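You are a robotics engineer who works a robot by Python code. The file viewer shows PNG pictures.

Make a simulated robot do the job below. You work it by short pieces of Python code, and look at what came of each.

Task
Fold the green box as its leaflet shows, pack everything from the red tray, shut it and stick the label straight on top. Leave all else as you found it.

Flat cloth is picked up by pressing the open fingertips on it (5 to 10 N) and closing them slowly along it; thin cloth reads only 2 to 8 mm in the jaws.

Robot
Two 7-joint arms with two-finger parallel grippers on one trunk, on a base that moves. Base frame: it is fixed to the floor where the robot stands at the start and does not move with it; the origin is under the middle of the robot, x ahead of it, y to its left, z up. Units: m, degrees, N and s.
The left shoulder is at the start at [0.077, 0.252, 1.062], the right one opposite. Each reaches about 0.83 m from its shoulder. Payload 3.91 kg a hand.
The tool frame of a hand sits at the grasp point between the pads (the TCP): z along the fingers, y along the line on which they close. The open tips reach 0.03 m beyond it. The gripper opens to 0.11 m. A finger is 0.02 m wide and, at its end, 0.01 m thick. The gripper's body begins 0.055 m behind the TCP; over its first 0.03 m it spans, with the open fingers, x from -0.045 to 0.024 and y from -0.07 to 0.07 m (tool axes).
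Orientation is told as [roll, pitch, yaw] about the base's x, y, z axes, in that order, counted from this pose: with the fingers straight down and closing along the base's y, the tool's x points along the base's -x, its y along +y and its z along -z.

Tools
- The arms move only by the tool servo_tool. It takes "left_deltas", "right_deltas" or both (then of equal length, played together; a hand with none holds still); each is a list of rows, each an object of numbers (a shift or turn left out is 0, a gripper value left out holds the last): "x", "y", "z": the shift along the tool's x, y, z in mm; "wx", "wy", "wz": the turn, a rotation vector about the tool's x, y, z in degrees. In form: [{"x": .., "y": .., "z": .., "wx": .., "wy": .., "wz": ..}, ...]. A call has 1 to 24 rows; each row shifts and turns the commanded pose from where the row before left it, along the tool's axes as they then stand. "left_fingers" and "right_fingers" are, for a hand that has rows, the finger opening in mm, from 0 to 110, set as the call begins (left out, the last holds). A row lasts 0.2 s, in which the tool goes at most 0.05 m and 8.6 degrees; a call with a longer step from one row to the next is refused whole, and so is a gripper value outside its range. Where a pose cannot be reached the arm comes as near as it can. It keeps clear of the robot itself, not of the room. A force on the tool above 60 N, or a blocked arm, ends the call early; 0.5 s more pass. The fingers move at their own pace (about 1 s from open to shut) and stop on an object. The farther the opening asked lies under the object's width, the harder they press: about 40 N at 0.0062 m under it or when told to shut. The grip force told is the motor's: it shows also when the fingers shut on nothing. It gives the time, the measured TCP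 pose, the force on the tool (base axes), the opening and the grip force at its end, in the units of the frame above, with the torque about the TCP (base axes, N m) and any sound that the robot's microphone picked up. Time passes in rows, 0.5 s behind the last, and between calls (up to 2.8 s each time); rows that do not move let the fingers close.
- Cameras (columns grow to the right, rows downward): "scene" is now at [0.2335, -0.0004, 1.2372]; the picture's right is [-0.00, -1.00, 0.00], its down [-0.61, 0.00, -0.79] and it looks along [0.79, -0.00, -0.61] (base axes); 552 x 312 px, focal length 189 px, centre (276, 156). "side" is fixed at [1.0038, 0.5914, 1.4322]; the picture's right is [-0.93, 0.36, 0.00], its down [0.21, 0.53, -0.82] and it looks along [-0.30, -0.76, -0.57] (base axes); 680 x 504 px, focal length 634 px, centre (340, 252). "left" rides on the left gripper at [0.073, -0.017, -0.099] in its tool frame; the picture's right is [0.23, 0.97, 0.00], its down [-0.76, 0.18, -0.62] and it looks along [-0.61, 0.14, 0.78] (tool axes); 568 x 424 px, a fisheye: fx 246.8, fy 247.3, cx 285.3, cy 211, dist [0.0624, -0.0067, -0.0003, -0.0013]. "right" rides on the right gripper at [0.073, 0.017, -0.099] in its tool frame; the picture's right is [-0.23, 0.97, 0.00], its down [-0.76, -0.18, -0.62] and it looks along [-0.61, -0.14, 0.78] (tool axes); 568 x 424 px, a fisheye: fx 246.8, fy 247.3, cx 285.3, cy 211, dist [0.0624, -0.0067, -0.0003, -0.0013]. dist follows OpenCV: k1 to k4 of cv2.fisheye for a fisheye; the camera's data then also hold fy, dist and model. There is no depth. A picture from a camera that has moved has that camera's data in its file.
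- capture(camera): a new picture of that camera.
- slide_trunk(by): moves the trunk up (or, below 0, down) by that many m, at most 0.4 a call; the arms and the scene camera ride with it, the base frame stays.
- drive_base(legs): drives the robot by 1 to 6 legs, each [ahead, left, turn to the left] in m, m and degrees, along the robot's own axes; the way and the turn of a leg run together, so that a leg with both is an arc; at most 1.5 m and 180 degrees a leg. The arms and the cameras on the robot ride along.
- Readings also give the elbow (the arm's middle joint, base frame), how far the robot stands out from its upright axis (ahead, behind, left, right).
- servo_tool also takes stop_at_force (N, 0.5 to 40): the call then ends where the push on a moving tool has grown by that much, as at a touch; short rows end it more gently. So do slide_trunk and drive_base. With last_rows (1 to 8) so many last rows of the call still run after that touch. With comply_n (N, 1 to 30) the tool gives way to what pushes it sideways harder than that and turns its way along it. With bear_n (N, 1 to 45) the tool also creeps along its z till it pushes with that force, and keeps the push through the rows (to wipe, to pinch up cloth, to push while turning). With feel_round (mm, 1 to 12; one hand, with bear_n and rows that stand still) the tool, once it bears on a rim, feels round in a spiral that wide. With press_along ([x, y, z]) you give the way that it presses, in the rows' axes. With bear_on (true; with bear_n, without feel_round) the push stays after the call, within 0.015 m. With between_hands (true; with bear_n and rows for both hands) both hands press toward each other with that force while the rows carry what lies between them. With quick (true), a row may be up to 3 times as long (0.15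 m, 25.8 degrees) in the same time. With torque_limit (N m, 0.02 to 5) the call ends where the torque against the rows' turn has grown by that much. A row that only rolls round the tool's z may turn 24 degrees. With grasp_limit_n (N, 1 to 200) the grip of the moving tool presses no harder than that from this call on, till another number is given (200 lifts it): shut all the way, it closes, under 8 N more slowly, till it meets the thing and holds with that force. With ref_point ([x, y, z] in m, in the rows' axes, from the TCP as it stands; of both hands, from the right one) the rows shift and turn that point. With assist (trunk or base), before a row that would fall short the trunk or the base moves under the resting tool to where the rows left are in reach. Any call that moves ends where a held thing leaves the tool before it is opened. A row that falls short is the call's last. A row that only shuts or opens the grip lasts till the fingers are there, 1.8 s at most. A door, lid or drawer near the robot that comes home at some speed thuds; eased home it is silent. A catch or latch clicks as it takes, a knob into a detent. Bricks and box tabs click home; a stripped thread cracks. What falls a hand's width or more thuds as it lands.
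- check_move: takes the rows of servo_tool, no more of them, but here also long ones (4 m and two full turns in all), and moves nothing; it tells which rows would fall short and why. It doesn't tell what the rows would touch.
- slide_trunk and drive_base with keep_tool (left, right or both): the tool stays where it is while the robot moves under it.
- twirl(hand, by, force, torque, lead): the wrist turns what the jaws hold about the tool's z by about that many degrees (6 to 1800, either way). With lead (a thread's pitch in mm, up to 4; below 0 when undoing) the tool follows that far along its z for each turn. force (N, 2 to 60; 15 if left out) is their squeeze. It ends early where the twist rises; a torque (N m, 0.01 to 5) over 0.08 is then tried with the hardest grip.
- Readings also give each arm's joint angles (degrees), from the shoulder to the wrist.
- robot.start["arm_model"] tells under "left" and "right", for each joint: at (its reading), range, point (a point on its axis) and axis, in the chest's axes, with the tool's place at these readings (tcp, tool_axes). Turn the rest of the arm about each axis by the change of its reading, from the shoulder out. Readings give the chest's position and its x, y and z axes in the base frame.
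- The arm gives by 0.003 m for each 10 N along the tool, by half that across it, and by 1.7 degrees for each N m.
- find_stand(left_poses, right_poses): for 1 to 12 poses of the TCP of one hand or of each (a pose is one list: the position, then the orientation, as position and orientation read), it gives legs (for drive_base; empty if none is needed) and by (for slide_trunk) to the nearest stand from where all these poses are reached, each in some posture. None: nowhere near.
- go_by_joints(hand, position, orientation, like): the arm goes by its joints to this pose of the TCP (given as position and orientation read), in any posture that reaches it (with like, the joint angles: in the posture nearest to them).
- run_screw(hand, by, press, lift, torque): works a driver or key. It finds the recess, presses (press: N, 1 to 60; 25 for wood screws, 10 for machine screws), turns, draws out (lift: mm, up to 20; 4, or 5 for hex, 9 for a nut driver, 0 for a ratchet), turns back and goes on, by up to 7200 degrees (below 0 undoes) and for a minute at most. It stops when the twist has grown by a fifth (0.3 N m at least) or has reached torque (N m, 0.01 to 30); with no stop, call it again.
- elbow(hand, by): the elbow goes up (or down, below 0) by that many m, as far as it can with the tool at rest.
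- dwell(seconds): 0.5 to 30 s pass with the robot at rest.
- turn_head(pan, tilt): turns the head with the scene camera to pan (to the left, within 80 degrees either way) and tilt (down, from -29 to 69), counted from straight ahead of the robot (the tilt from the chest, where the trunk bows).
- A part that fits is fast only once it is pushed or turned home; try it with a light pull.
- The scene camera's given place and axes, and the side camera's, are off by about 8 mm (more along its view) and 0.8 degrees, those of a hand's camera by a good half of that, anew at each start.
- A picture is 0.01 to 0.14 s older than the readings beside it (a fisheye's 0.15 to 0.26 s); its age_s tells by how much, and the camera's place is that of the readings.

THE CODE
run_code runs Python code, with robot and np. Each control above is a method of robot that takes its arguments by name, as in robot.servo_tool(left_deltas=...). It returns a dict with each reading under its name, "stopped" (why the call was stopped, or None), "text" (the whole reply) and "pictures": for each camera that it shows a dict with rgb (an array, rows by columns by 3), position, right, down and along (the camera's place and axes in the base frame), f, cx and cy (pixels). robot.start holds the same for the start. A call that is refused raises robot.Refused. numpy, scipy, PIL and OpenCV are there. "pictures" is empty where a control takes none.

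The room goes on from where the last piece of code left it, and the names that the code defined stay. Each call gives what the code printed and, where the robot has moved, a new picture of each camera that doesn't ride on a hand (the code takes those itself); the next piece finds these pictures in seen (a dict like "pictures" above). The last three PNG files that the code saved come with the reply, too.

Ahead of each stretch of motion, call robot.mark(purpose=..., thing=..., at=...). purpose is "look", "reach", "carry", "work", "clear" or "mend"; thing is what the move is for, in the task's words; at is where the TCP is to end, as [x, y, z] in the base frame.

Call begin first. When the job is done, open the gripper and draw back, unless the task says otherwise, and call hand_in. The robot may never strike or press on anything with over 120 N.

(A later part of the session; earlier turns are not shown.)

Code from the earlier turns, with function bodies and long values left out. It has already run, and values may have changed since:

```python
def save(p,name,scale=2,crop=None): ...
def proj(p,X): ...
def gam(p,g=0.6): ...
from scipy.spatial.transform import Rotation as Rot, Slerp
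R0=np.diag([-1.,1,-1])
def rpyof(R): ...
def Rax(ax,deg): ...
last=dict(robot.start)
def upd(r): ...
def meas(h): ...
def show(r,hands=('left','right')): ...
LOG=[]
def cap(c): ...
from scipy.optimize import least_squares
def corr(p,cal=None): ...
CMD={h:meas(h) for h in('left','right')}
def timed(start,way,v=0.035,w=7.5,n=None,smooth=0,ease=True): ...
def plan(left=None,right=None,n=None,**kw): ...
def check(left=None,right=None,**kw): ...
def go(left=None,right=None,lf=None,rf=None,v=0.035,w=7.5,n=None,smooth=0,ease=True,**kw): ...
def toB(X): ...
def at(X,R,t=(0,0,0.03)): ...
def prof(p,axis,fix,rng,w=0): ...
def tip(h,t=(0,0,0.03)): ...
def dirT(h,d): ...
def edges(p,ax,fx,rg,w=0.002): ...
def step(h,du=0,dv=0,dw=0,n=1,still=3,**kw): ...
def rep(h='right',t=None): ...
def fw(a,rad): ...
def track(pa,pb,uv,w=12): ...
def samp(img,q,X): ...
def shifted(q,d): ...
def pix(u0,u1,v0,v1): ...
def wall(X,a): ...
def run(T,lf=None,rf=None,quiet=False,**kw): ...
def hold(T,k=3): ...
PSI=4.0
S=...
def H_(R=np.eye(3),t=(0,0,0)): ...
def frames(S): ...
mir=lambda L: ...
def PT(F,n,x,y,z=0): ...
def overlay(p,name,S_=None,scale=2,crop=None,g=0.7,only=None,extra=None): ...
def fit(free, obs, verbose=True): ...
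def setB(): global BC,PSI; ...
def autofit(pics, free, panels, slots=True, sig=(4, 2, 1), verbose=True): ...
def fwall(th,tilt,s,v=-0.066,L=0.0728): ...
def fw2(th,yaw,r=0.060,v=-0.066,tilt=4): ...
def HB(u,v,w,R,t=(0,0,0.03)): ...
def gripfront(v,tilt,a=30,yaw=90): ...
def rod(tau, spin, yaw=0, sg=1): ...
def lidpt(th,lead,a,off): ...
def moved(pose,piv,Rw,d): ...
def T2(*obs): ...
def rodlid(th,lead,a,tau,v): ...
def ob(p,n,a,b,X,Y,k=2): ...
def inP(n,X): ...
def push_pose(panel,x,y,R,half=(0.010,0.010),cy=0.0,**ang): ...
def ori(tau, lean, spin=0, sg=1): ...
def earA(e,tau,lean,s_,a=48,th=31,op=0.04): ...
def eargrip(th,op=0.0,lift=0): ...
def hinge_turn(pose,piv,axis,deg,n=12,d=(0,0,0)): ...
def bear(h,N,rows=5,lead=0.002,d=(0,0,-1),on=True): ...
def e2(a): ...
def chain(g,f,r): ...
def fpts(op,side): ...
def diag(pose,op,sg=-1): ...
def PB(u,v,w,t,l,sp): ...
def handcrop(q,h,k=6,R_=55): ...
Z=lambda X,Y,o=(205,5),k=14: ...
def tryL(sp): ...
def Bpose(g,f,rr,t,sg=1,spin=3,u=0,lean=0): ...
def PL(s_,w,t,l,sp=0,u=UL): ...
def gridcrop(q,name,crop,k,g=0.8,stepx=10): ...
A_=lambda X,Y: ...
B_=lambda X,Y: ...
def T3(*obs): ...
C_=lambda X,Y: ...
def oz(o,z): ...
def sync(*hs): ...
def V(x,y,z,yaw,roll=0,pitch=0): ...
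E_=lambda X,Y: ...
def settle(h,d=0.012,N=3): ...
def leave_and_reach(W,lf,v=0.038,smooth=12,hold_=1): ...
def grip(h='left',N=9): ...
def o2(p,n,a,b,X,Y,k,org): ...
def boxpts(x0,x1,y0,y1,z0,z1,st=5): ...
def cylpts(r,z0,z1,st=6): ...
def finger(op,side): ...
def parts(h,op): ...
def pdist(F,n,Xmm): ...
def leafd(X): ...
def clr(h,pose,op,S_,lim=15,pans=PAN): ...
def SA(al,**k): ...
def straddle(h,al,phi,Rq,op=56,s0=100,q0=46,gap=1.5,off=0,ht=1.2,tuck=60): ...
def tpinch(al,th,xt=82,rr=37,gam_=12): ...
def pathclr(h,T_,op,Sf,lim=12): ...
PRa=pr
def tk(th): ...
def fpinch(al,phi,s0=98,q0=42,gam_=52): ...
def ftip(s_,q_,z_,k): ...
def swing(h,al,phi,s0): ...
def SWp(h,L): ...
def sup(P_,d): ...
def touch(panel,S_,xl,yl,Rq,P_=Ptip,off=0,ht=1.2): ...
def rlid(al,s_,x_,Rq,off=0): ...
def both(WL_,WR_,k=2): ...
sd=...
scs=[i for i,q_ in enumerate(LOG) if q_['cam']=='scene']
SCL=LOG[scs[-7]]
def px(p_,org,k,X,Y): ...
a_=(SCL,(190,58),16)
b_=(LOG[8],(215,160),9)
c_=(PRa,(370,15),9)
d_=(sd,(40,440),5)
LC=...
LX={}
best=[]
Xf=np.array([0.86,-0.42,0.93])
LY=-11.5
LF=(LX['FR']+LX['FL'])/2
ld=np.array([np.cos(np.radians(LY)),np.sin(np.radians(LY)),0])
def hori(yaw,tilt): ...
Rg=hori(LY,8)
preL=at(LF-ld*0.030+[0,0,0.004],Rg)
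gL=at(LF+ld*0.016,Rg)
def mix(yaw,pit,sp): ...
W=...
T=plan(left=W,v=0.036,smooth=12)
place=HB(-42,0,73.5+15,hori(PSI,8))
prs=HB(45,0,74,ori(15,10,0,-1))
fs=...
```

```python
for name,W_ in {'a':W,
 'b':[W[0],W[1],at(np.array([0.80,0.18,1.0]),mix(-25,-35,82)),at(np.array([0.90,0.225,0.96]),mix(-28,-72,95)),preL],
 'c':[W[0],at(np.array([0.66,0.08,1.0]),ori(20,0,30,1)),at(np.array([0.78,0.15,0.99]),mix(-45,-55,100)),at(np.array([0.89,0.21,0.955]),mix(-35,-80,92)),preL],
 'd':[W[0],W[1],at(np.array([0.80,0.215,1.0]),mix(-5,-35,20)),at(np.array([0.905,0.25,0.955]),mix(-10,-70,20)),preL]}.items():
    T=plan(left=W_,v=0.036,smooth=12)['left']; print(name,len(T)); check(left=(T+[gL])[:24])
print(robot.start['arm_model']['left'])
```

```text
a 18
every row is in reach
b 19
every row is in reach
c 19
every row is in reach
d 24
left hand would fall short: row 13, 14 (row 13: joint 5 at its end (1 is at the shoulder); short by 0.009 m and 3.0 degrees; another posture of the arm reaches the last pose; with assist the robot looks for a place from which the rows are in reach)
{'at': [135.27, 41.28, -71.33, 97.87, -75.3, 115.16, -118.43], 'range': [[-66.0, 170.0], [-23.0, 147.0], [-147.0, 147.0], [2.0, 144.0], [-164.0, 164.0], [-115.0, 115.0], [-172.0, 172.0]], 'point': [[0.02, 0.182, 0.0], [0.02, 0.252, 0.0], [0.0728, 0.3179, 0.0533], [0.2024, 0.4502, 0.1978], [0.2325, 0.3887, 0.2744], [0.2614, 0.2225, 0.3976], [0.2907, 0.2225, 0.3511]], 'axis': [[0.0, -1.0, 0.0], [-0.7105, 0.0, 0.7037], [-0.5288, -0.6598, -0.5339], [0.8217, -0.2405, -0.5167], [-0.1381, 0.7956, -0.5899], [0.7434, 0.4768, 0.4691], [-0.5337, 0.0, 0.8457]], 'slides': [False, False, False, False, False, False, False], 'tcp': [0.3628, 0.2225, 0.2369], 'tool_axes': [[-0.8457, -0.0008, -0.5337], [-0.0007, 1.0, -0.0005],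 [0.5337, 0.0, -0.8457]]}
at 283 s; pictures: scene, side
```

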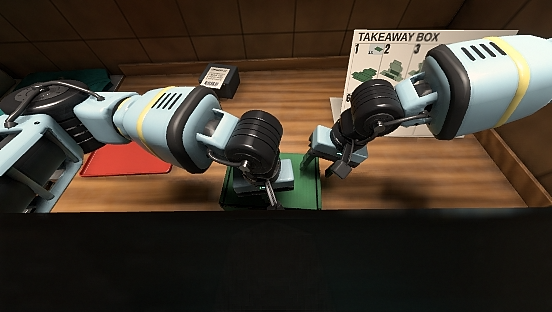

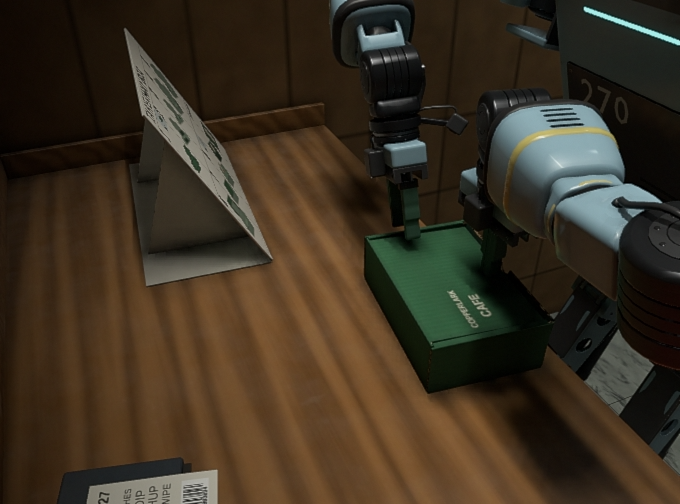

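```python
preL=at(LF-ld*0.035+[0,0,0.008],Rg)
Wb=[W[0],W[1],at(np.array([0.80,0.19,1.0]),mix(-20,-35,77)),at(np.array([0.90,0.235,0.965]),mix(-22,-72,92)),preL]
T=plan(left=Wb,v=0.036,smooth=12); rc=check(left=(T['left']+[gL])[:24])
if 'every row' in rc['text']:
    robot.mark(purpose='reach',thing='label',at=list(np.round(preL[0],3)))
    r=run(hold(T,1),lf=26)
    sc=cap('scene'); pl=cap('left'); pr=cap('right'); sd=cap('side')
    gridcrop(sd,'a.png',(330,150,580,420),4); save(gam(pl,0.8),'b.png',1.6); save(gam(pr,0.8),'c.png',1.6)
```

```text
every row is in reach
  err left [-2.   0.7 -2.5] [-0.   0.3  0.1]
t 287.7 stopped: None
  left [0.9195, 0.2464, 0.9347] [-81.7, 0.1, 78.6] F [-0.5, -0.2, 0.1] T [0.04, -0.02, 0.02] open 0.0257 0.0 q [33.8, 16.7, -12.2, 92.5, -163.8, 22.9, -86.4] elb [0.4379, 0.342, 0.9136]
  >> left joints allow a turn about the tool's z of: [80.0, -100.0]
  >> stops so far: 1, the hardest at 61 N
at 288 s; pictures: scene, side, a.png, b.png, c.png
```

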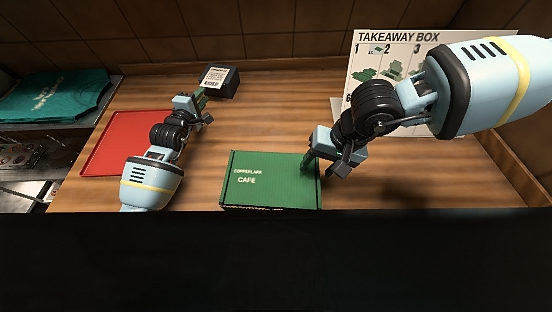

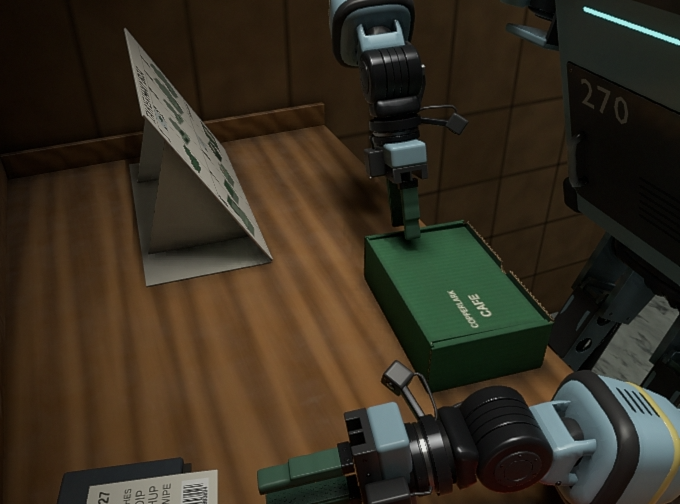

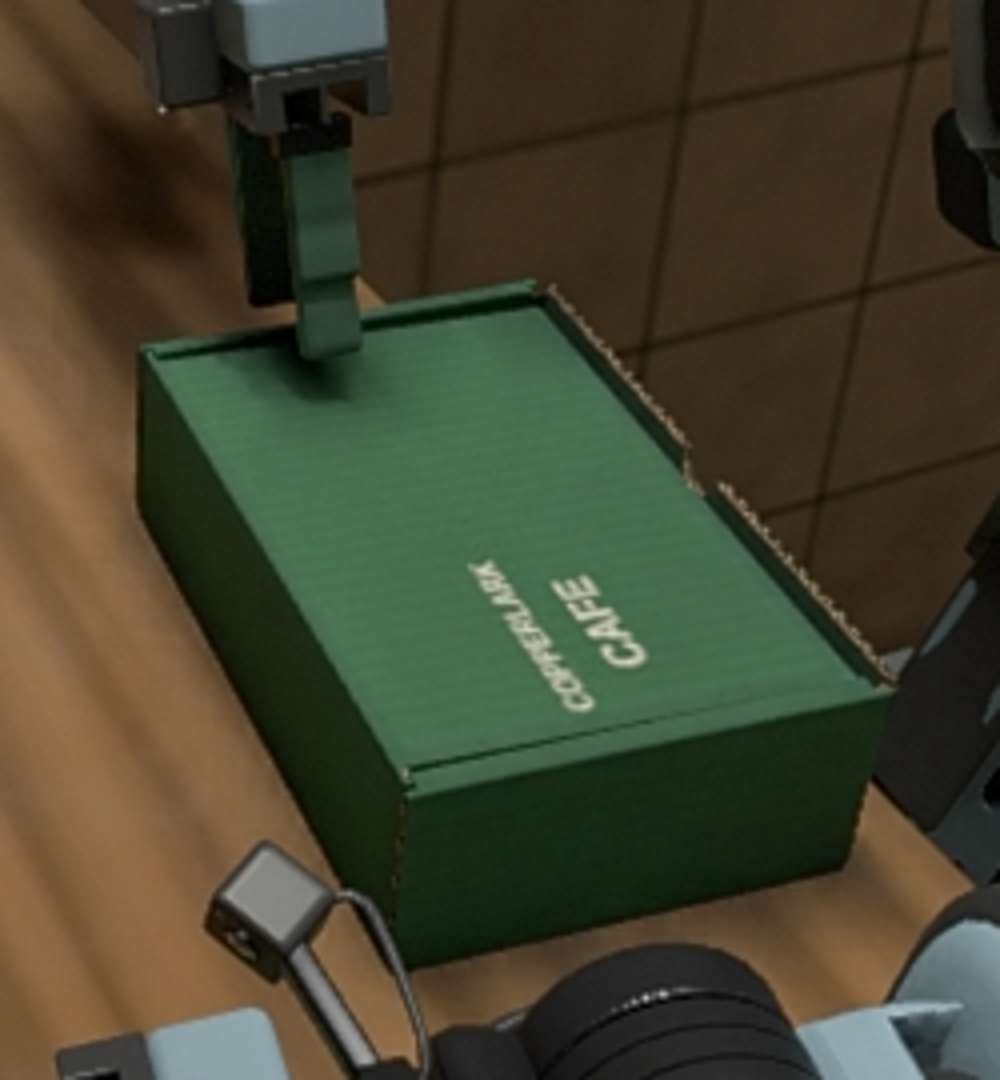

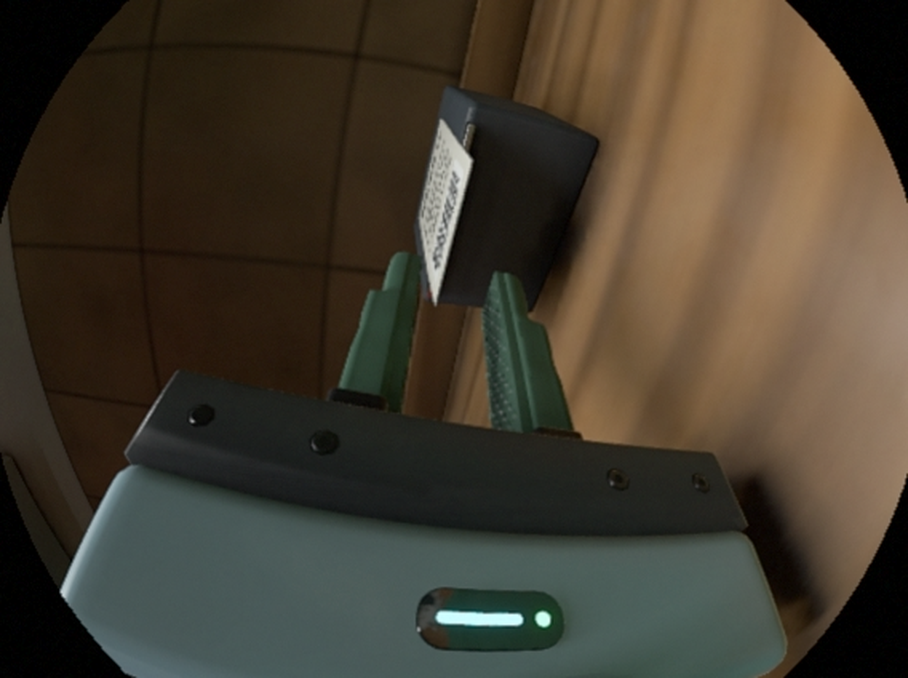

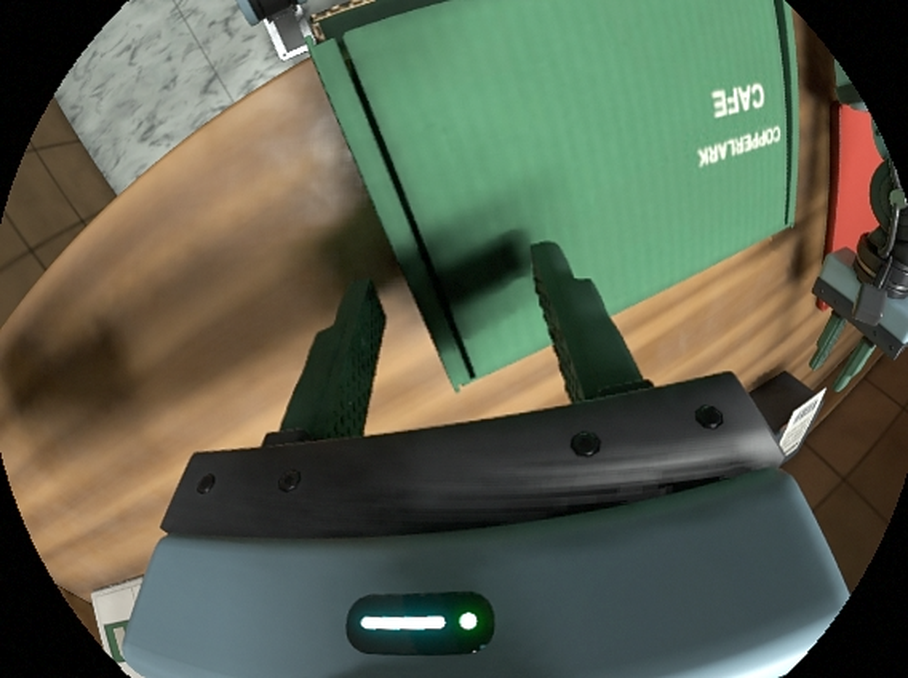

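```python
AM=robot.start['arm_model']
def fk(h,q,cp=None,ca=None):
    m=AM[h]; Rq=np.eye(3); t=np.zeros(3); pts=[]
    for i in range(7):
        a=np.array(m['axis'][i]); p0=np.array(m['point'][i]); pts.append(Rq@p0+t)
        Ri=Rot.from_rotvec(a/np.linalg.norm(a)*np.radians(q[i]-m['at'][i])).as_matrix()
        t=t+Rq@(p0-Ri@p0); Rq=Rq@Ri
    C=np.array(last['chest axes'] if ca is None else ca).T; c=np.array(last['chest position'] if cp is None else cp)
    return c+C@(Rq@np.array(m['tcp'])+t), C@Rq@np.array(m['tool_axes']).T, [c+C@a for a in pts]
q=np.array(last['left_joint angles']); pp,RR,pts=fk('left',q); print(pp,meas('left')[0],np.round(Rot.from_matrix(RR@meas('left')[1].T).as_rotvec(),3),np.round(pts,3))
def ik(h,pose,q0,fix={},cp=None):
    def f(x):
        p_,R_,_=fk(h,x,cp); return np.r_[(p_-pose[0])*100,Rot.from_matrix(R_@pose[1].T).as_rotvec()*30,[(x[k]-v)*1 for k,v in fix.items()],(x-q0)*1e-4]
    s_=least_squares(f,q0); return s_.x,np.abs(s_.fun[:6]).max()
x,e=ik('left',gL,q,{4:-163.8}); print(x.round(1),e,np.round(fk('left',x,None)[2],3)[[3,5]])
gridcrop(pl,'a.png',(225,40,385,220),6); gridcrop(sd,'b.png',(150,430,370,504),5)
```

```text
[0.9199 0.2474 0.9356] [0.9195 0.2464 0.9347] [ 0.001 -0.001  0.   ] [[0.319 0.183 1.213]
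 [0.319 0.253 1.213]
 [0.346 0.281 1.121]
 [0.437 0.342 0.913]
 [0.538 0.329 0.91 ]
 [0.736 0.285 0.963]
 [0.789 0.274 0.955]]
[  43.2   15.2  -16.7   78.5 -163.8   17.5  -85.4] 7.101874532899899e-07 [[0.485 0.331 0.933]
 [0.787 0.273 0.956]]
at 288 s; pictures: a.png, b.png
```

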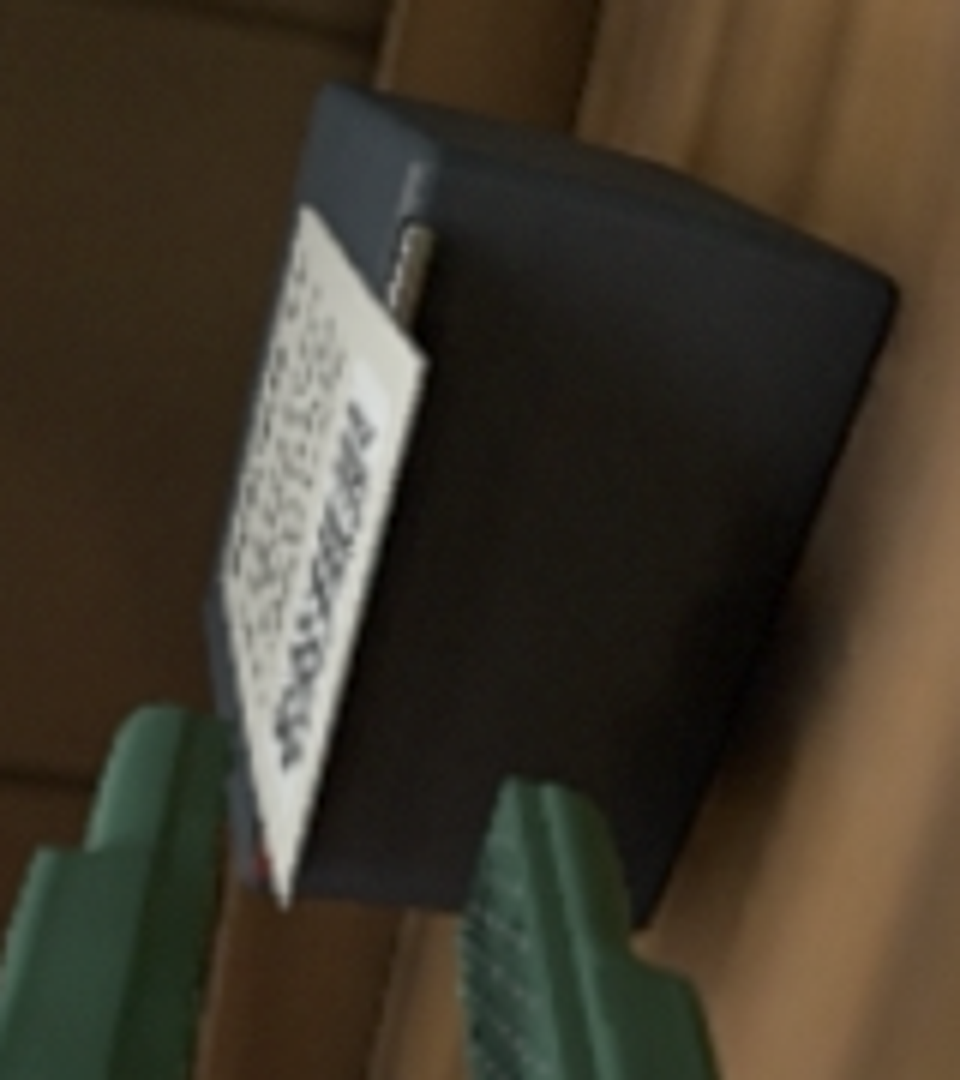

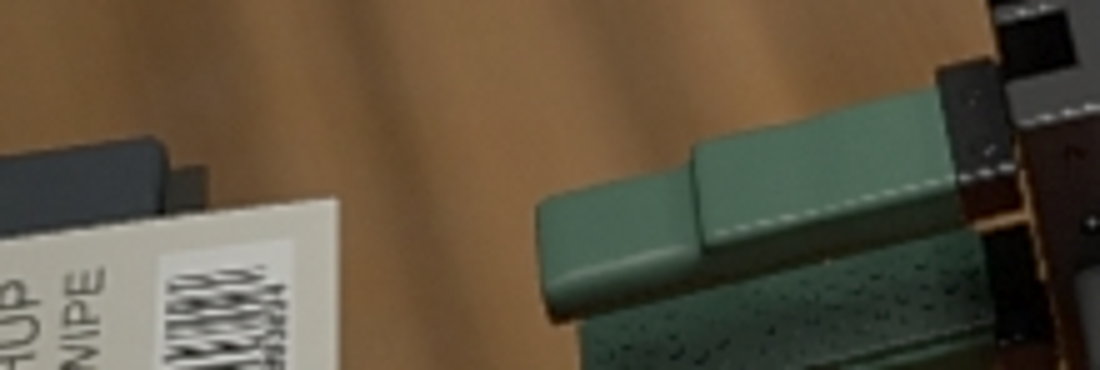

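```python
e_=(pl,(225,40),6)
add={'FR':px(*e_,428,358),'FL':px(*e_,287,910),'BR':px(*e_,304,205),'BL':px(*e_,220,585)}
for k in add:
    X,e=T3(*(LC[k]+[add[k]]*2)); X2,e2=T3(LC[k][1],add[k]); LX[k]=X; print(k,X.round(4),np.round(e,4),X2.round(4))
pp,RR=meas('left')
# side camera check on the fingertip's outer top edge
for sx in (-10,10):
    Xt=pp+RR@np.array([sx,-(25.7/2+10),30])/1000; print(sx,(proj(corr(sd),Xt)-[150,430])*5)
```

```text
FR [0.9772 0.1959 0.9262] [0.0029 0.0044 0.0039 0.0019 0.0027 0.0027] [0.97   0.1956 0.9305]
FL [0.991  0.2694 0.928 ] [0.0015 0.0035 0.0039 0.0009 0.0009] [0.9861 0.2682 0.9298]
BR [1.0895 0.1732 0.9276] [0.0033 0.003  0.0033 0.0016 0.0028 0.0028] [1.0828 0.174  0.9309]
BL [1.1041 0.2474 0.9286] [0.0027 0.0028 0.0037 0.0021 0.0021] [1.0982 0.2466 0.9311]
-10 [522.0936 298.1678]
10 [515.9859 198.9458]
at 288 s; pictures: none, as the robot has not moved
```

```python
LF=np.array([0.9845,0.2328,0.9278])
gL=at(LF+ld*0.0185,Rg)
rc=check(left=[gL])
if 'every row' in rc['text']:
    robot.mark(purpose='reach',thing='label',at=list(np.round(gL[0],3)))
    r=run(hold(plan(left=[gL],v=0.014),1),lf=18)
    pl=cap('left'); sd=cap('side')
    gridcrop(pl,'a.png',(205,10,405,250),4); gridcrop(sd,'b.png',(130,430,350,504),5)
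    pp,RR=meas('left'); print(pp+RR@[0,0,.03])
```

```text
every row is in reach
  err left [-1.6 -0.7 -2.2] [-0.1  0.2  0.1]
t 289.1 stopped: None
  left [0.9719, 0.2343, 0.9298] [-81.8, 0.1, 78.6] F [0.3, 0.9, 0.4] T [-0.03, 0.01, 0.03] open 0.018 0.0 q [42.1, 8.7, -7.9, 78.3, -153.3, 20.5, -105.1] elb [0.4807, 0.2974, 0.9248]
  >> left joints allow a turn about the tool's z of: [90.0, -90.0]
  >> stops so far: 1, the hardest at 61 N
[1.001  0.2284 0.9255]
at 289 s; pictures: scene, side, a.png, b.png
```

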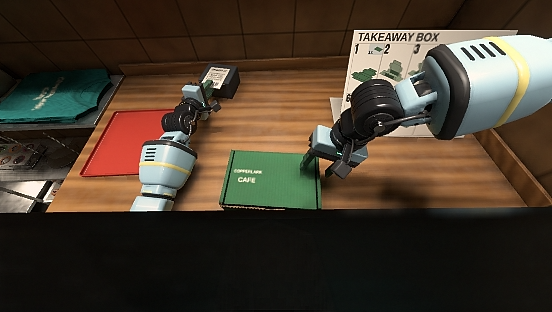

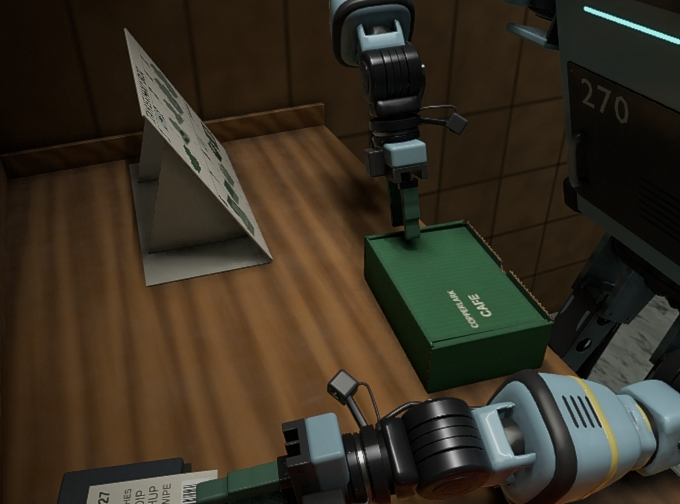

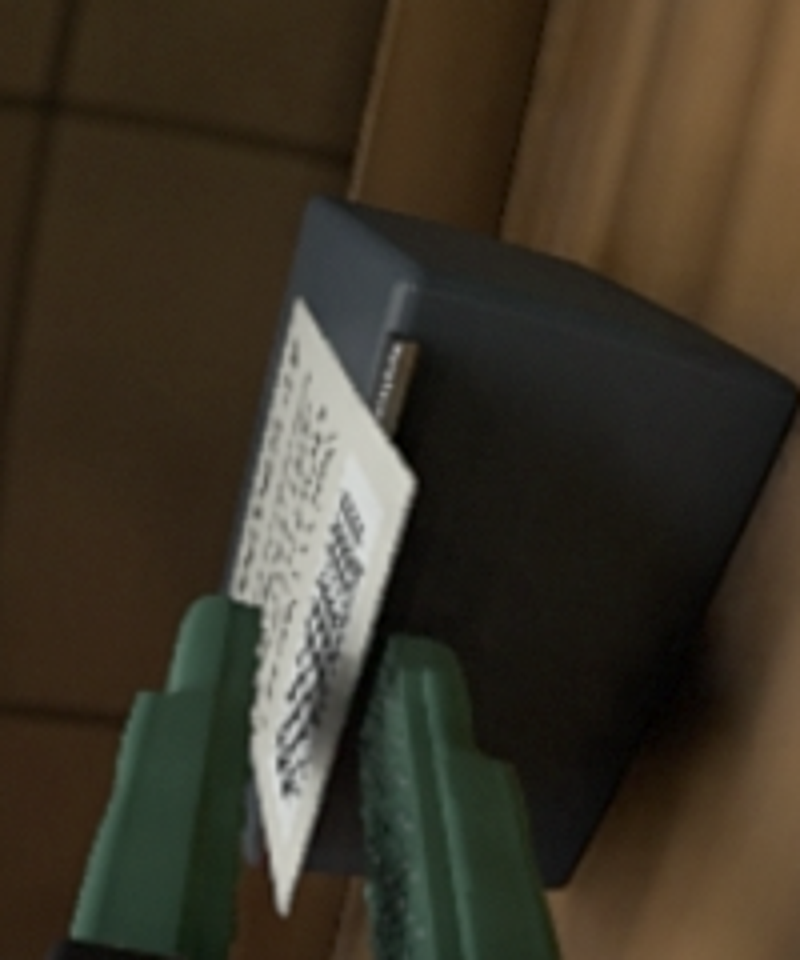

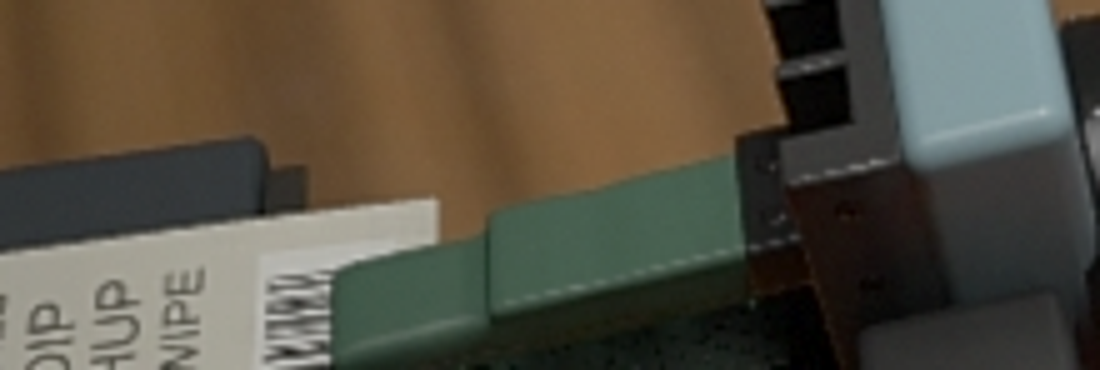

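```python
f_=(pl,(205,10),4)
add2={'FR':px(*f_,418,483),'FL':px(*f_,284,917),'BR':px(*f_,300,297)}
pp,RR=meas('left')
for k in add2:
    X,e=T3(add[k],add2[k],LC[k][1]); X2,_=T3(add[k],add2[k]); print(k,X.round(4),np.round(e,4),'tool',((X-pp)@RR*1000).round(1),((X2-pp)@RR*1000).round(1))
```

```text
FR [0.9701 0.1955 0.9303] [0.0012 0.0002 0.0011] tool [38.3 -1.3  5.8] [36.  -0.3 12.8]
FL [0.988  0.2674 0.929 ] [0.001  0.0027 0.0021] tool [-35.6  -0.6   9.2] [-46.    0.8  23.7]
BR [1.0837 0.1738 0.9297] [0.0016 0.0011 0.0011] tool [ 37.2 -17.2 120.4] [ 36.6 -17.1 120.5]
at 289 s; pictures: none, as the robot has not moved
```

```python
c0=CMD['left']
robot.mark(purpose='reach',thing='label',at=list(np.round(c0[0]+[0,0,0.006],3)))
r=run({'left':[(c0[0]+[0,0,0.006],c0[1])]*4},lf=0,grasp_limit_n=40)
if not r['stopped'] and np.linalg.norm(r['left_contact_force'])<15:
    robot.mark(purpose='carry',thing='label',at=list(np.round(c0[0]+[0,0,0.04]-ld*0.01,3)))
    r=go(left=[(c0[0]+[0,0,0.022]-ld*0.002,c0[1]),(c0[0]+[0,0,0.045]-ld*0.012,c0[1])],v=0.008,ease=False)
pl=cap('left'); sd=cap('side')
gridcrop(pl,'a.png',(205,10,405,290),4); gridcrop(sd,'b.png',(40,400,350,504),4)
```

```text
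err left [-1.   0.7 -1.7] [-0.1  0.2  0.1]
t 289.9 stopped: None
  left [0.9725, 0.2357, 0.9363] [-81.8, 0.1, 78.6] F [0.3, -0.9, -0.5] T [-0.01, 0.03, -0.03] open 0.0003 40.0 q [42.2, 8.7, -7.6, 79.3, -153.7, 21.6, -104.8] elb [0.4807, 0.2974, 0.9248]
  >> left joints allow a turn about the tool's z of: [90.0, -90.0]
  >> stops so far: 1, the hardest at 61 N
  err left [-3.4  1.  -1.8] [-0.   0.3  0.1]
t 291.5 stopped: None
  left [0.9584, 0.2384, 0.9752] [-81.7, 0.1, 78.6] F [-0.1, -0.2, -0.2] T [0.0, 0.01, -0.01] open 0.0003 39.4 q [41.3, 7.9, -5.0, 87.7, -157.0, 29.6, -102.3] elb [0.4762, 0.2943, 0.9222]
  >> left joints allow a turn about the tool's z of: [90.0, -70.0]
  >> stops so far: 1, the hardest at 61 N
at 291 s; pictures: scene, side, a.png, b.png
```

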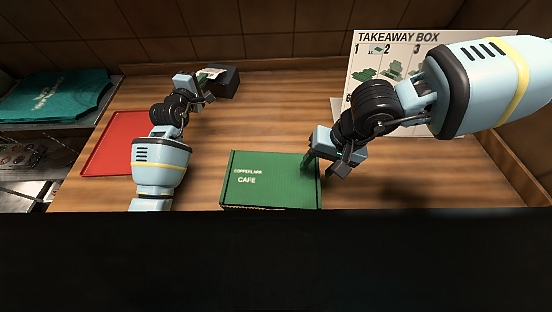

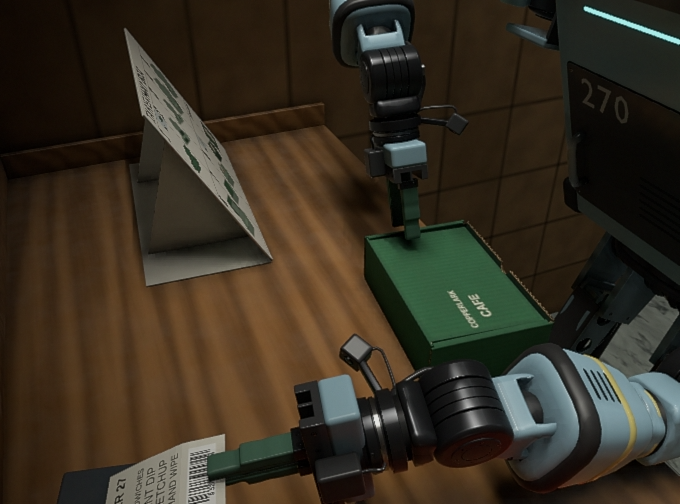

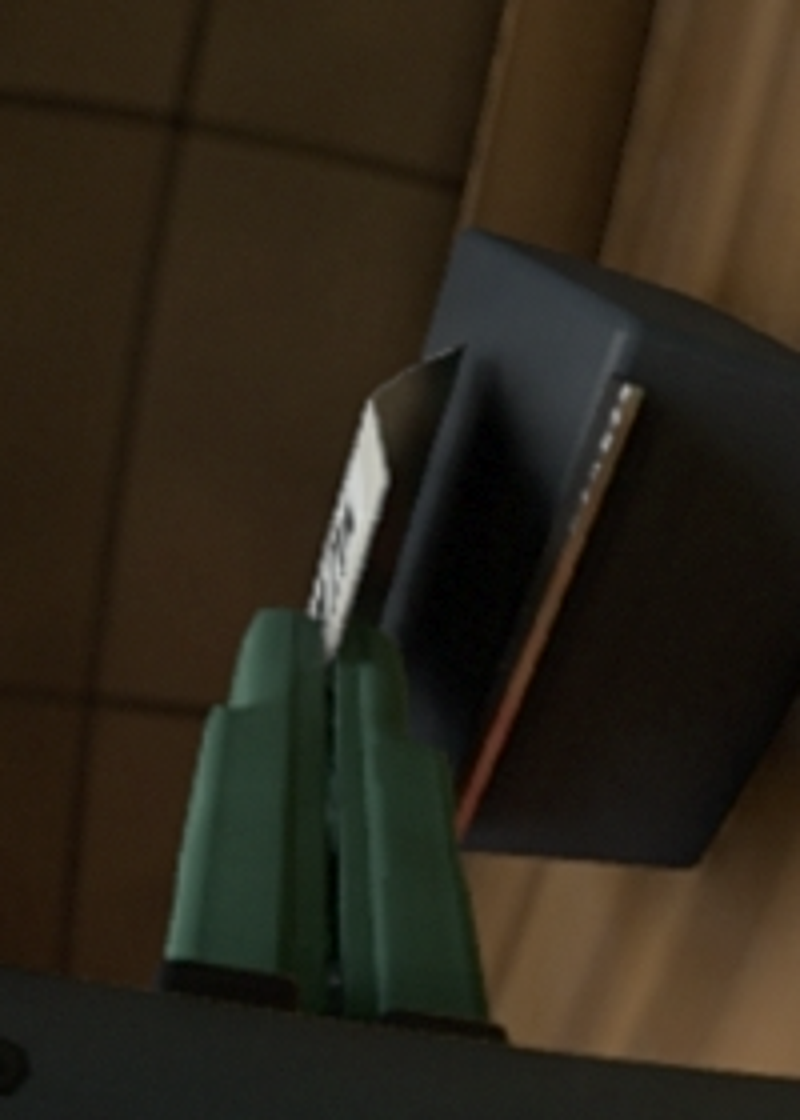

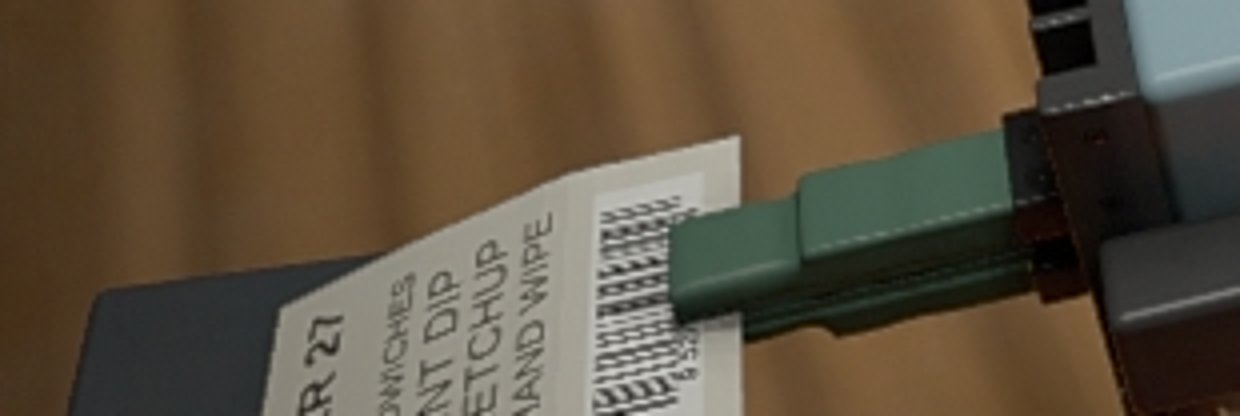

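```python
def stand(dx,dy,yaw):
    bx,by,bh=last['robot x, y, heading']; Rz_=Rax([0,0,1],yaw); o=np.array([bx,by,0])
    return o+[dx,dy,0]+Rz_@(np.array(last['chest position'])-o),(Rz_@np.array(last['chest axes']).T).T
def ikl(h,pose,q0,cp,ca,w=2e-3):
    rg=np.array(AM[h]['range'])
    def f(x):
        p_,R_,_=fk(h,x,cp,ca); return np.r_[(p_-pose[0])*100,Rot.from_matrix(R_@pose[1].T).as_rotvec()*30,(x-q0)*w]
    s_=least_squares(f,np.clip(q0,rg[:,0]+3.1,rg[:,1]-3.1),bounds=(rg[:,0]+3,rg[:,1]-3)); return s_.x,np.abs(s_.fun[:6]).max()
place=HB(-38,0,73.5+13,hori(PSI,10))
for st in [(-0.22,0,0),(-0.2,-0.1,0),(-0.16,-0.07,28),(-0.19,-0.08,20),(-0.2,-0.06,25)]:
    cp,ca=stand(*st); q=np.array(last['left_joint angles']); p0,R0_,_=fk('left',q,cp,ca); worst=0
    for ps in timed((p0,R0_),[(place[0]+[0,0,0.06],place[1]),place,(place[0]+[-0.04,0,0.005],place[1])],v=0.05):
        q,e=ikl('left',ps,q,cp,ca); worst=max(worst,e)
    pts=fk('left',q,cp,ca)[2]; C=np.array(ca)
    qr,er=ikl('right',HB(45,0,74,ori(20,-5,10,-1)),np.array(last['right_joint angles']),cp,ca)
    print(st,q.round(),round(worst,3),'elbow',pts[3].round(2),'wrist in chest',(C@(pts[5]-cp)).round(2),'| R',qr.round(),round(er,3))
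```

```text
(-0.22, 0, 0) [  -2.  -20.  -16.  112. -161.    9. -131.] 6.476 elbow [0.02 0.13 0.91] wrist in chest [ 0.33  0.08 -0.21] | R [ 106.    9. -105.   58.  -72.   58. -124.] 0.002
(-0.2, -0.1, 0) [  -5.  -20.   -7.  125. -161.   22. -129.] 4.025 elbow [0.02 0.04 0.91] wrist in chest [ 0.3   0.16 -0.19] | R [ 105.   -6. -105.   47.  -73.   59. -119.] 0.002
(-0.16, -0.07, 28) [  -4.  -20.  -31.  111. -161.   22. -135.] 4.345 elbow [0.02 0.02 0.92] wrist in chest [ 0.29  0.01 -0.19] | R [ 120.   45. -122.  104.  -91.   46.  -81.] 0.0
(-0.19, -0.08, 20) [   0.  -20.  -24.  112. -161.   22. -133.] 4.517 elbow [0.02 0.03 0.91] wrist in chest [ 0.32  0.04 -0.19] | R [ 115.   30. -115.   87.  -82.   48.  -95.] 0.001
(-0.2, -0.06, 25) [   4.  -20.  -29.  105. -161.   20. -132.] 5.083 elbow [0.02 0.05 0.91] wrist in chest [ 0.33  0.   -0.19] | R [ 117.   41. -118.   93.  -83.   47.  -94.] 0.0
at 291 s; pictures: none, as the robot has not moved
```

```python
for st in [(-0.2,-0.2,0),(-0.2,-0.2,15),(-0.17,-0.2,25),(-0.17,-0.17,30),(-0.15,-0.22,30),(-0.2,-0.16,25),(-0.2,-0.24,20)]:
  for tilt in (10,18):
    place=HB(-38,0,73.5+13,hori(PSI,tilt))
    cp,ca=stand(*st); q=np.array(last['left_joint angles']); p0,R0_,_=fk('left',q,cp,ca); worst=0
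    for ps in timed((p0,R0_),[(place[0]+[0,0,0.06],place[1]),place,(place[0]+[-0.04,0,0.005],place[1])],v=0.05):
        q,e=ikl('left',ps,q,cp,ca); worst=max(worst,e)
    pts=fk('left',q,cp,ca)[2]; C=np.array(ca)
    qr,er=ikl('right',HB(45,0,74,ori(20,-5,10,-1)),np.array(last['right_joint angles']),cp,ca)
    print(st,tilt,q.round(),round(worst,3),'elbow',(C@(pts[3]-cp)).round(2),'wrist',(C@(pts[5]-cp)).round(2),'| R q4',qr[3].round(),round(er,3))
```

```text
(-0.2, -0.2, 0) 10 [  -1.  -20.    5.  131. -161.   35. -125.] 1.518 elbow [ 0.04  0.14 -0.31] wrist [ 0.3   0.22 -0.16] | R q4 31.0 1.618
(-0.2, -0.2, 0) 18 [   2.  -20.    8.  134. -161.   47. -124.] 2.834 elbow [ 0.06  0.14 -0.31] wrist [ 0.29  0.24 -0.14] | R q4 31.0 1.618
(-0.2, -0.2, 15) 10 [   6.  -20.   -7.  121. -161.   36. -129.] 1.632 elbow [ 0.08  0.13 -0.31] wrist [ 0.34  0.15 -0.15] | R q4 52.0 0.002
(-0.2, -0.2, 15) 18 [   8.  -20.   -4.  122. -161.   47. -128.] 3.046 elbow [ 0.1   0.14 -0.3 ] wrist [ 0.35  0.17 -0.13] | R q4 52.0 0.002
(-0.17, -0.2, 25) 10 [   5.  -20.  -15.  119. -161.   38. -130.] 1.596 elbow [ 0.08  0.13 -0.31] wrist [ 0.34  0.1  -0.15] | R q4 78.0 0.001
(-0.17, -0.2, 25) 18 [   7.  -20.  -12.  120. -161.   48. -129.] 3.109 elbow [ 0.09  0.13 -0.3 ] wrist [ 0.34  0.12 -0.13] | R q4 78.0 0.001
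(-0.17, -0.17, 30) 10 [   5.  -20.  -22.  114. -161.   35. -131.] 2.254 elbow [ 0.07  0.13 -0.31] wrist [ 0.33  0.06 -0.15] | R q4 90.0 0.0
(-0.17, -0.17, 30) 18 [   7.  -20.  -19.  116. -161.   45. -129.] 3.804 elbow [ 0.09  0.13 -0.3 ] wrist [ 0.34  0.08 -0.14] | R q4 90.0 0.0
(-0.15, -0.22, 30) 10 [   6.  -16.  -17.  119. -159.   40. -129.] 0.848 elbow [ 0.08  0.15 -0.31] wrist [ 0.34  0.1  -0.14] | R q4 85.0 0.0
(-0.15, -0.22, 30) 18 [   8.  -20.  -14.  121. -161.   51. -130.] 2.343 elbow [ 0.09  0.13 -0.3 ] wrist [ 0.34  0.11 -0.12] | R q4 85.0 0.0
(-0.2, -0.16, 25) 10 [   8.  -20.  -19.  111. -161.   32. -130.] 2.682 elbow [ 0.09  0.13 -0.3 ] wrist [ 0.35  0.07 -0.15] | R q4 78.0 0.001
(-0.2, -0.16, 25) 18 [  10.  -20.  -16.  113. -161.   42. -128.] 4.189 elbow [ 0.1   0.13 -0.3 ] wrist [ 0.36  0.09 -0.14] | R q4 78.0 0.001
(-0.2, -0.24, 20) 10 [  11.  -18.   -6.  118. -158.   40. -128.] 0.678 elbow [ 0.11  0.15 -0.3 ] wrist [ 0.37  0.15 -0.13] | R q4 50.0 0.002
(-0.2, -0.24, 20) 18 [  14.  -20.   -3.  119. -161.   52. -128.] 2.134 elbow [ 0.12  0.14 -0.3 ] wrist [ 0.37  0.17 -0.11] | R q4 50.0 0.002
at 291 s; pictures: none, as the robot has not moved
```

```python
for st in [(-0.22,0,0),(-0.2,-0.06,0),(-0.17,-0.07,20),(-0.16,-0.07,28)]:
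    cp,ca=stand(*st); C=np.array(ca)
    q0_=np.array(last['left_joint angles']); qf=q0_+[0,0,0,0,180,0,180]; qf[5]=-qf[5]
    over=HB(-38,0,73.5+85,hori(PSI,10)); place=HB(-38,0,73.5+13,hori(PSI,10))
    q=qf; 
    for ps in timed(fk('left',qf,cp,ca)[:2],[over],v=0.05): q,e=ikl('left',ps,q,cp,ca)
    q1=q; qp,e2=ikl('left',place,q1,cp,ca); pts=fk('left',qp,cp,ca)[2]
    path=[fk('left',q0_+(q1-q0_)*k,cp,ca) for k in np.linspace(0,1,9)]
    print(st,q1.round(),qp.round(),round(e,3),round(e2,3),'elbow',(C@(pts[3]-cp)).round(2),'wrist',(C@(pts[5]-cp)).round(2))
    print('    tips',[tuple((a+b@[0,0,.03]).round(2)) for a,b,_ in path][::2],'pitch',[round(float(np.degrees(np.arcsin(-b[2,2])))) for a,b,_ in path])
```

```text
(-0.22, 0, 0) [ 17. -20. -31. 114. -46. -46. 111.] [ 13. -19. -28. 106. -53. -34. 122.] 0.0 0.0 elbow [ 0.11  0.13 -0.3 ] wrist [ 0.36  0.02 -0.14]
    tips [(np.float64(0.77), np.float64(0.23), np.float64(0.97)), (np.float64(0.72), np.float64(0.12), np.float64(1.04)), (np.float64(0.67), np.float64(0.09), np.float64(1.09)), (np.float64(0.64), np.float64(0.07), np.float64(1.06)), (np.float64(0.59), np.float64(0.01), np.float64(1.01))] pitch [8, -3, -14, -22, -25, -22, -13, -2, 10]
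(-0.2, -0.06, 0) [ 10. -20. -23. 125. -33. -43.  96.] [  5. -19. -20. 116. -35. -29. 102.] 0.0 0.0 elbow [ 0.08  0.13 -0.31] wrist [ 0.34  0.08 -0.15]
    tips [(np.float64(0.79), np.float64(0.17), np.float64(0.97)), (np.float64(0.73), np.float64(0.07), np.float64(1.05)), (np.float64(0.67), np.float64(0.06), np.float64(1.09)), (np.float64(0.64), np.float64(0.07), np.float64(1.06)), (np.float64(0.59), np.float64(0.01), np.float64(1.01))] pitch [8, -4, -15, -23, -25, -21, -12, -1, 10]
(-0.17, -0.07, 20) [ 13. -20. -38. 116. -27. -43.  94.] [  9. -18. -35. 108. -29. -30.  98.] 0.0 0.0 elbow [ 0.09  0.14 -0.3 ] wrist [ 0.32 -0.01 -0.15]
    tips [(np.float64(0.7), np.float64(0.39), np.float64(0.97)), (np.float64(0.69), np.float64(0.24), np.float64(1.03)), (np.float64(0.65), np.float64(0.18), np.float64(1.07)), (np.float64(0.62), np.float64(0.13), np.float64(1.04)), (np.float64(0.59), np.float64(0.01), np.float64(1.01))] pitch [8, -3, -13, -21, -23, -18, -10, 1, 10]
(-0.16, -0.07, 28) [ 15. -20. -44. 112. -25. -43.  95.] [ 11. -17. -41. 104. -27. -30.  98.] 0.0 0.0 elbow [ 0.1   0.13 -0.3 ] wrist [ 0.31 -0.04 -0.16]
    tips [(np.float64(0.64), np.float64(0.47), np.float64(0.97)), (np.float64(0.65), np.float64(0.31), np.float64(1.03)), (np.float64(0.63), np.float64(0.23), np.float64(1.06)), (np.float64(0.62), np.float64(0.15), np.float64(1.04)), (np.float64(0.59), np.float64(0.01), np.float64(1.01))] pitch [8, -2, -12, -20, -22, -17, -9, 1, 10]
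at 291 s; pictures: none, as the robot has not moved
```

```python
ids=[i for i,q_ in enumerate(LOG) if q_['cam']=='right' and i>215]; print(ids)
q_=LOG[ids[1]]; save(gam(q_,0.7),'a.png',1.6)
for z in (0,0.3): print(z,[oz((q_,u/1.6,v/1.6),z).round(2) for u,v in [(128,405),(213,418),(170,425),(150,440),(150,530),(30,430)]])
q2=LOG[ids[-3]]; save(gam(q2,0.7),'b.png',1.6)
```

```text
[217, 219, 222, 225, 229, 233, 237, 241, 245, 249, 253, 257, 261, 265]
0 [array([-2.23,  0.07,  0.  ]), array([-1.  , -0.05,  0.  ]), array([-1.5 , -0.08,  0.  ]), array([-1.79, -0.17,  0.  ]), array([-1.82, -0.74,  0.  ]), array([-7.23, -0.12,  0.  ])]
0.3 [array([-1.42,  0.  ,  0.3 ]), array([-0.52, -0.09,  0.3 ]), array([-0.88, -0.11,  0.3 ]), array([-1.1 , -0.18,  0.3 ]), array([-1.12, -0.6 ,  0.3 ]), array([-5.1 , -0.14,  0.3 ])]
at 291 s; pictures: a.png, b.png
```

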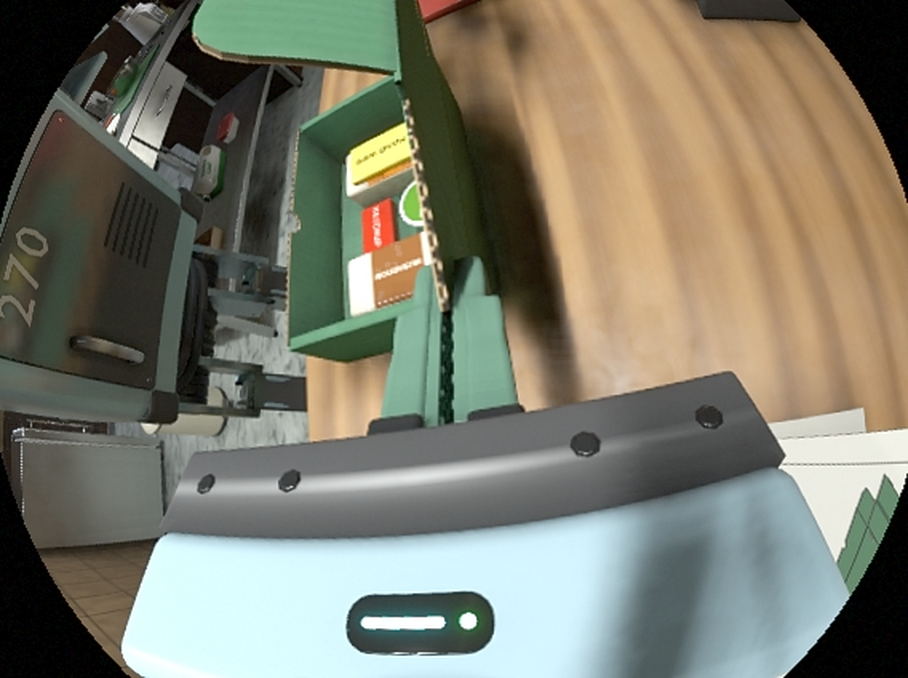

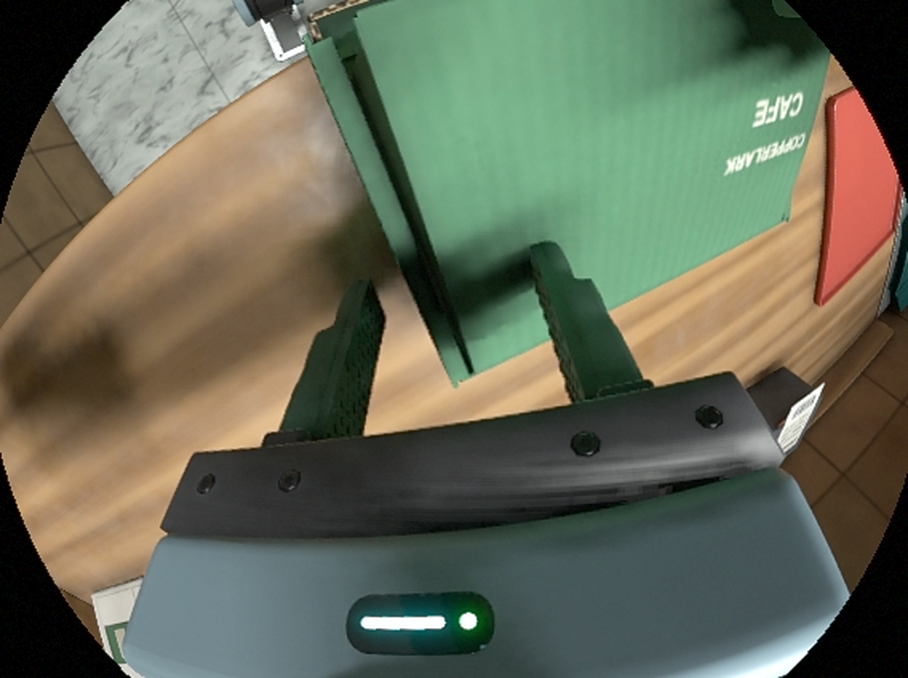

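```python
c0=CMD['left']; Lu=(c0[0]+[0,0,0.035]-ld*0.02,c0[1]); Rw_=HB(15,-105,128,ori(12,-3,5,-1))
Wr_=[(CMD['right'][0]+[0,0,0.022],CMD['right'][1]),Rw_]
rc=check(left=[Lu,Lu],right=Wr_)
if 'every row' in rc['text']:
    robot.mark(purpose='carry',thing='label',at=list(np.round(Lu[0],3)))
    r=go(left=[Lu],right=Wr_,v=0.02,smooth=5)
    if not r['stopped']:
        robot.mark(purpose='carry',thing='label',at=[0.65,0.38,1.01])
        r=upd(robot.drive_base(legs=[[-0.18,-0.04,20]],keep_tool='right')); show(r,('left','right')); sync()
        print(r['robot x, y, heading'],r['chest position'])
```

```text
every row is in reach
  err left [-2.5  1.  -1.4] [-0.1  0.2  0.1]
  err right [ 3.  -2.4  1.6] [-0.7  0.1  0.5]
t 292.5 stopped: None
  left [0.9397, 0.2424, 1.0106] [-81.8, 0.1, 78.6] F [-0.2, -0.9, 0.4] T [0.0, 0.0, 0.0] open 0.0005 35.0 q [40.1, 7.3, -2.5, 96.4, -158.7, 37.3, -101.1] elb [0.4706, 0.2945, 0.9165]
  right [0.6418, -0.1064, 1.0099] [11.5, -1.9, -6.8] F [0.2, 0.1, 1.0] T [0.0, 0.0, -0.05] open 0.0586 0.0 q [129.5, 36.4, -117.2, 128.9, -87.8, 57.2, -84.6] elb [0.5902, -0.4274, 1.3058]
  >> left joints allow a turn about the tool's z of: [90.0, -60.0]
  >> right joints allow a turn about the tool's z of: [270.0, -80.0]
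  >> stops so far: 1, the hardest at 61 N
t 297.0 stopped: None
  left [0.6484, 0.3839, 1.0113] [-81.8, 0.0, 98.8] F [0.5, 0.4, 0.0] T [0.01, 0.01, 0.02] open 0.0001 39.5 q [40.1, 7.3, -2.5, 96.5, -158.8, 37.4, -101.0] elb [0.1916, 0.2707, 0.919]
  right [0.6424, -0.1052, 1.0086] [11.5, -1.9, -6.9] F [-0.9, -1.0, -0.8] T [0.01, 0.0, 0.0] open 0.0586 0.0 q [128.7, 46.0, -120.3, 107.8, -81.0, 60.2, -96.5] elb [0.5343, -0.4205, 1.2858]
  >> stops so far: 1, the hardest at 61 N
[0.1113, -0.0705, 20.2] [0.1299, -0.0641, 1.2181]
at 297 s; pictures: scene, side
```

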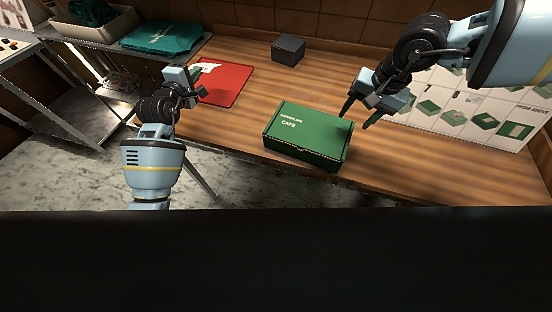

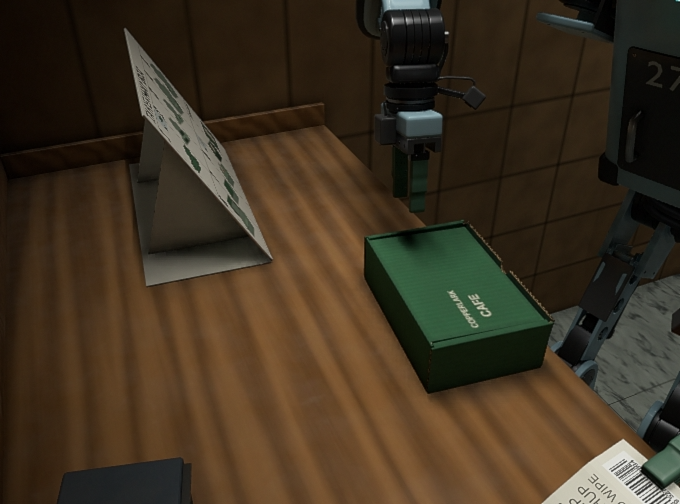

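```python
S.update(SA(-0.5,tuck=90,flapL=88,flapR=88))
sc=cap('scene'); sd=cap('side'); pr=cap('right')
gridcrop(sd,'a.png',(350,200,570,400),5); save(gam(pr,0.8),'b.png',2); gridcrop(sc,'c.png',(380,60,552,170),6)
```

```text
at 297 s; pictures: a.png, b.png, c.png
```

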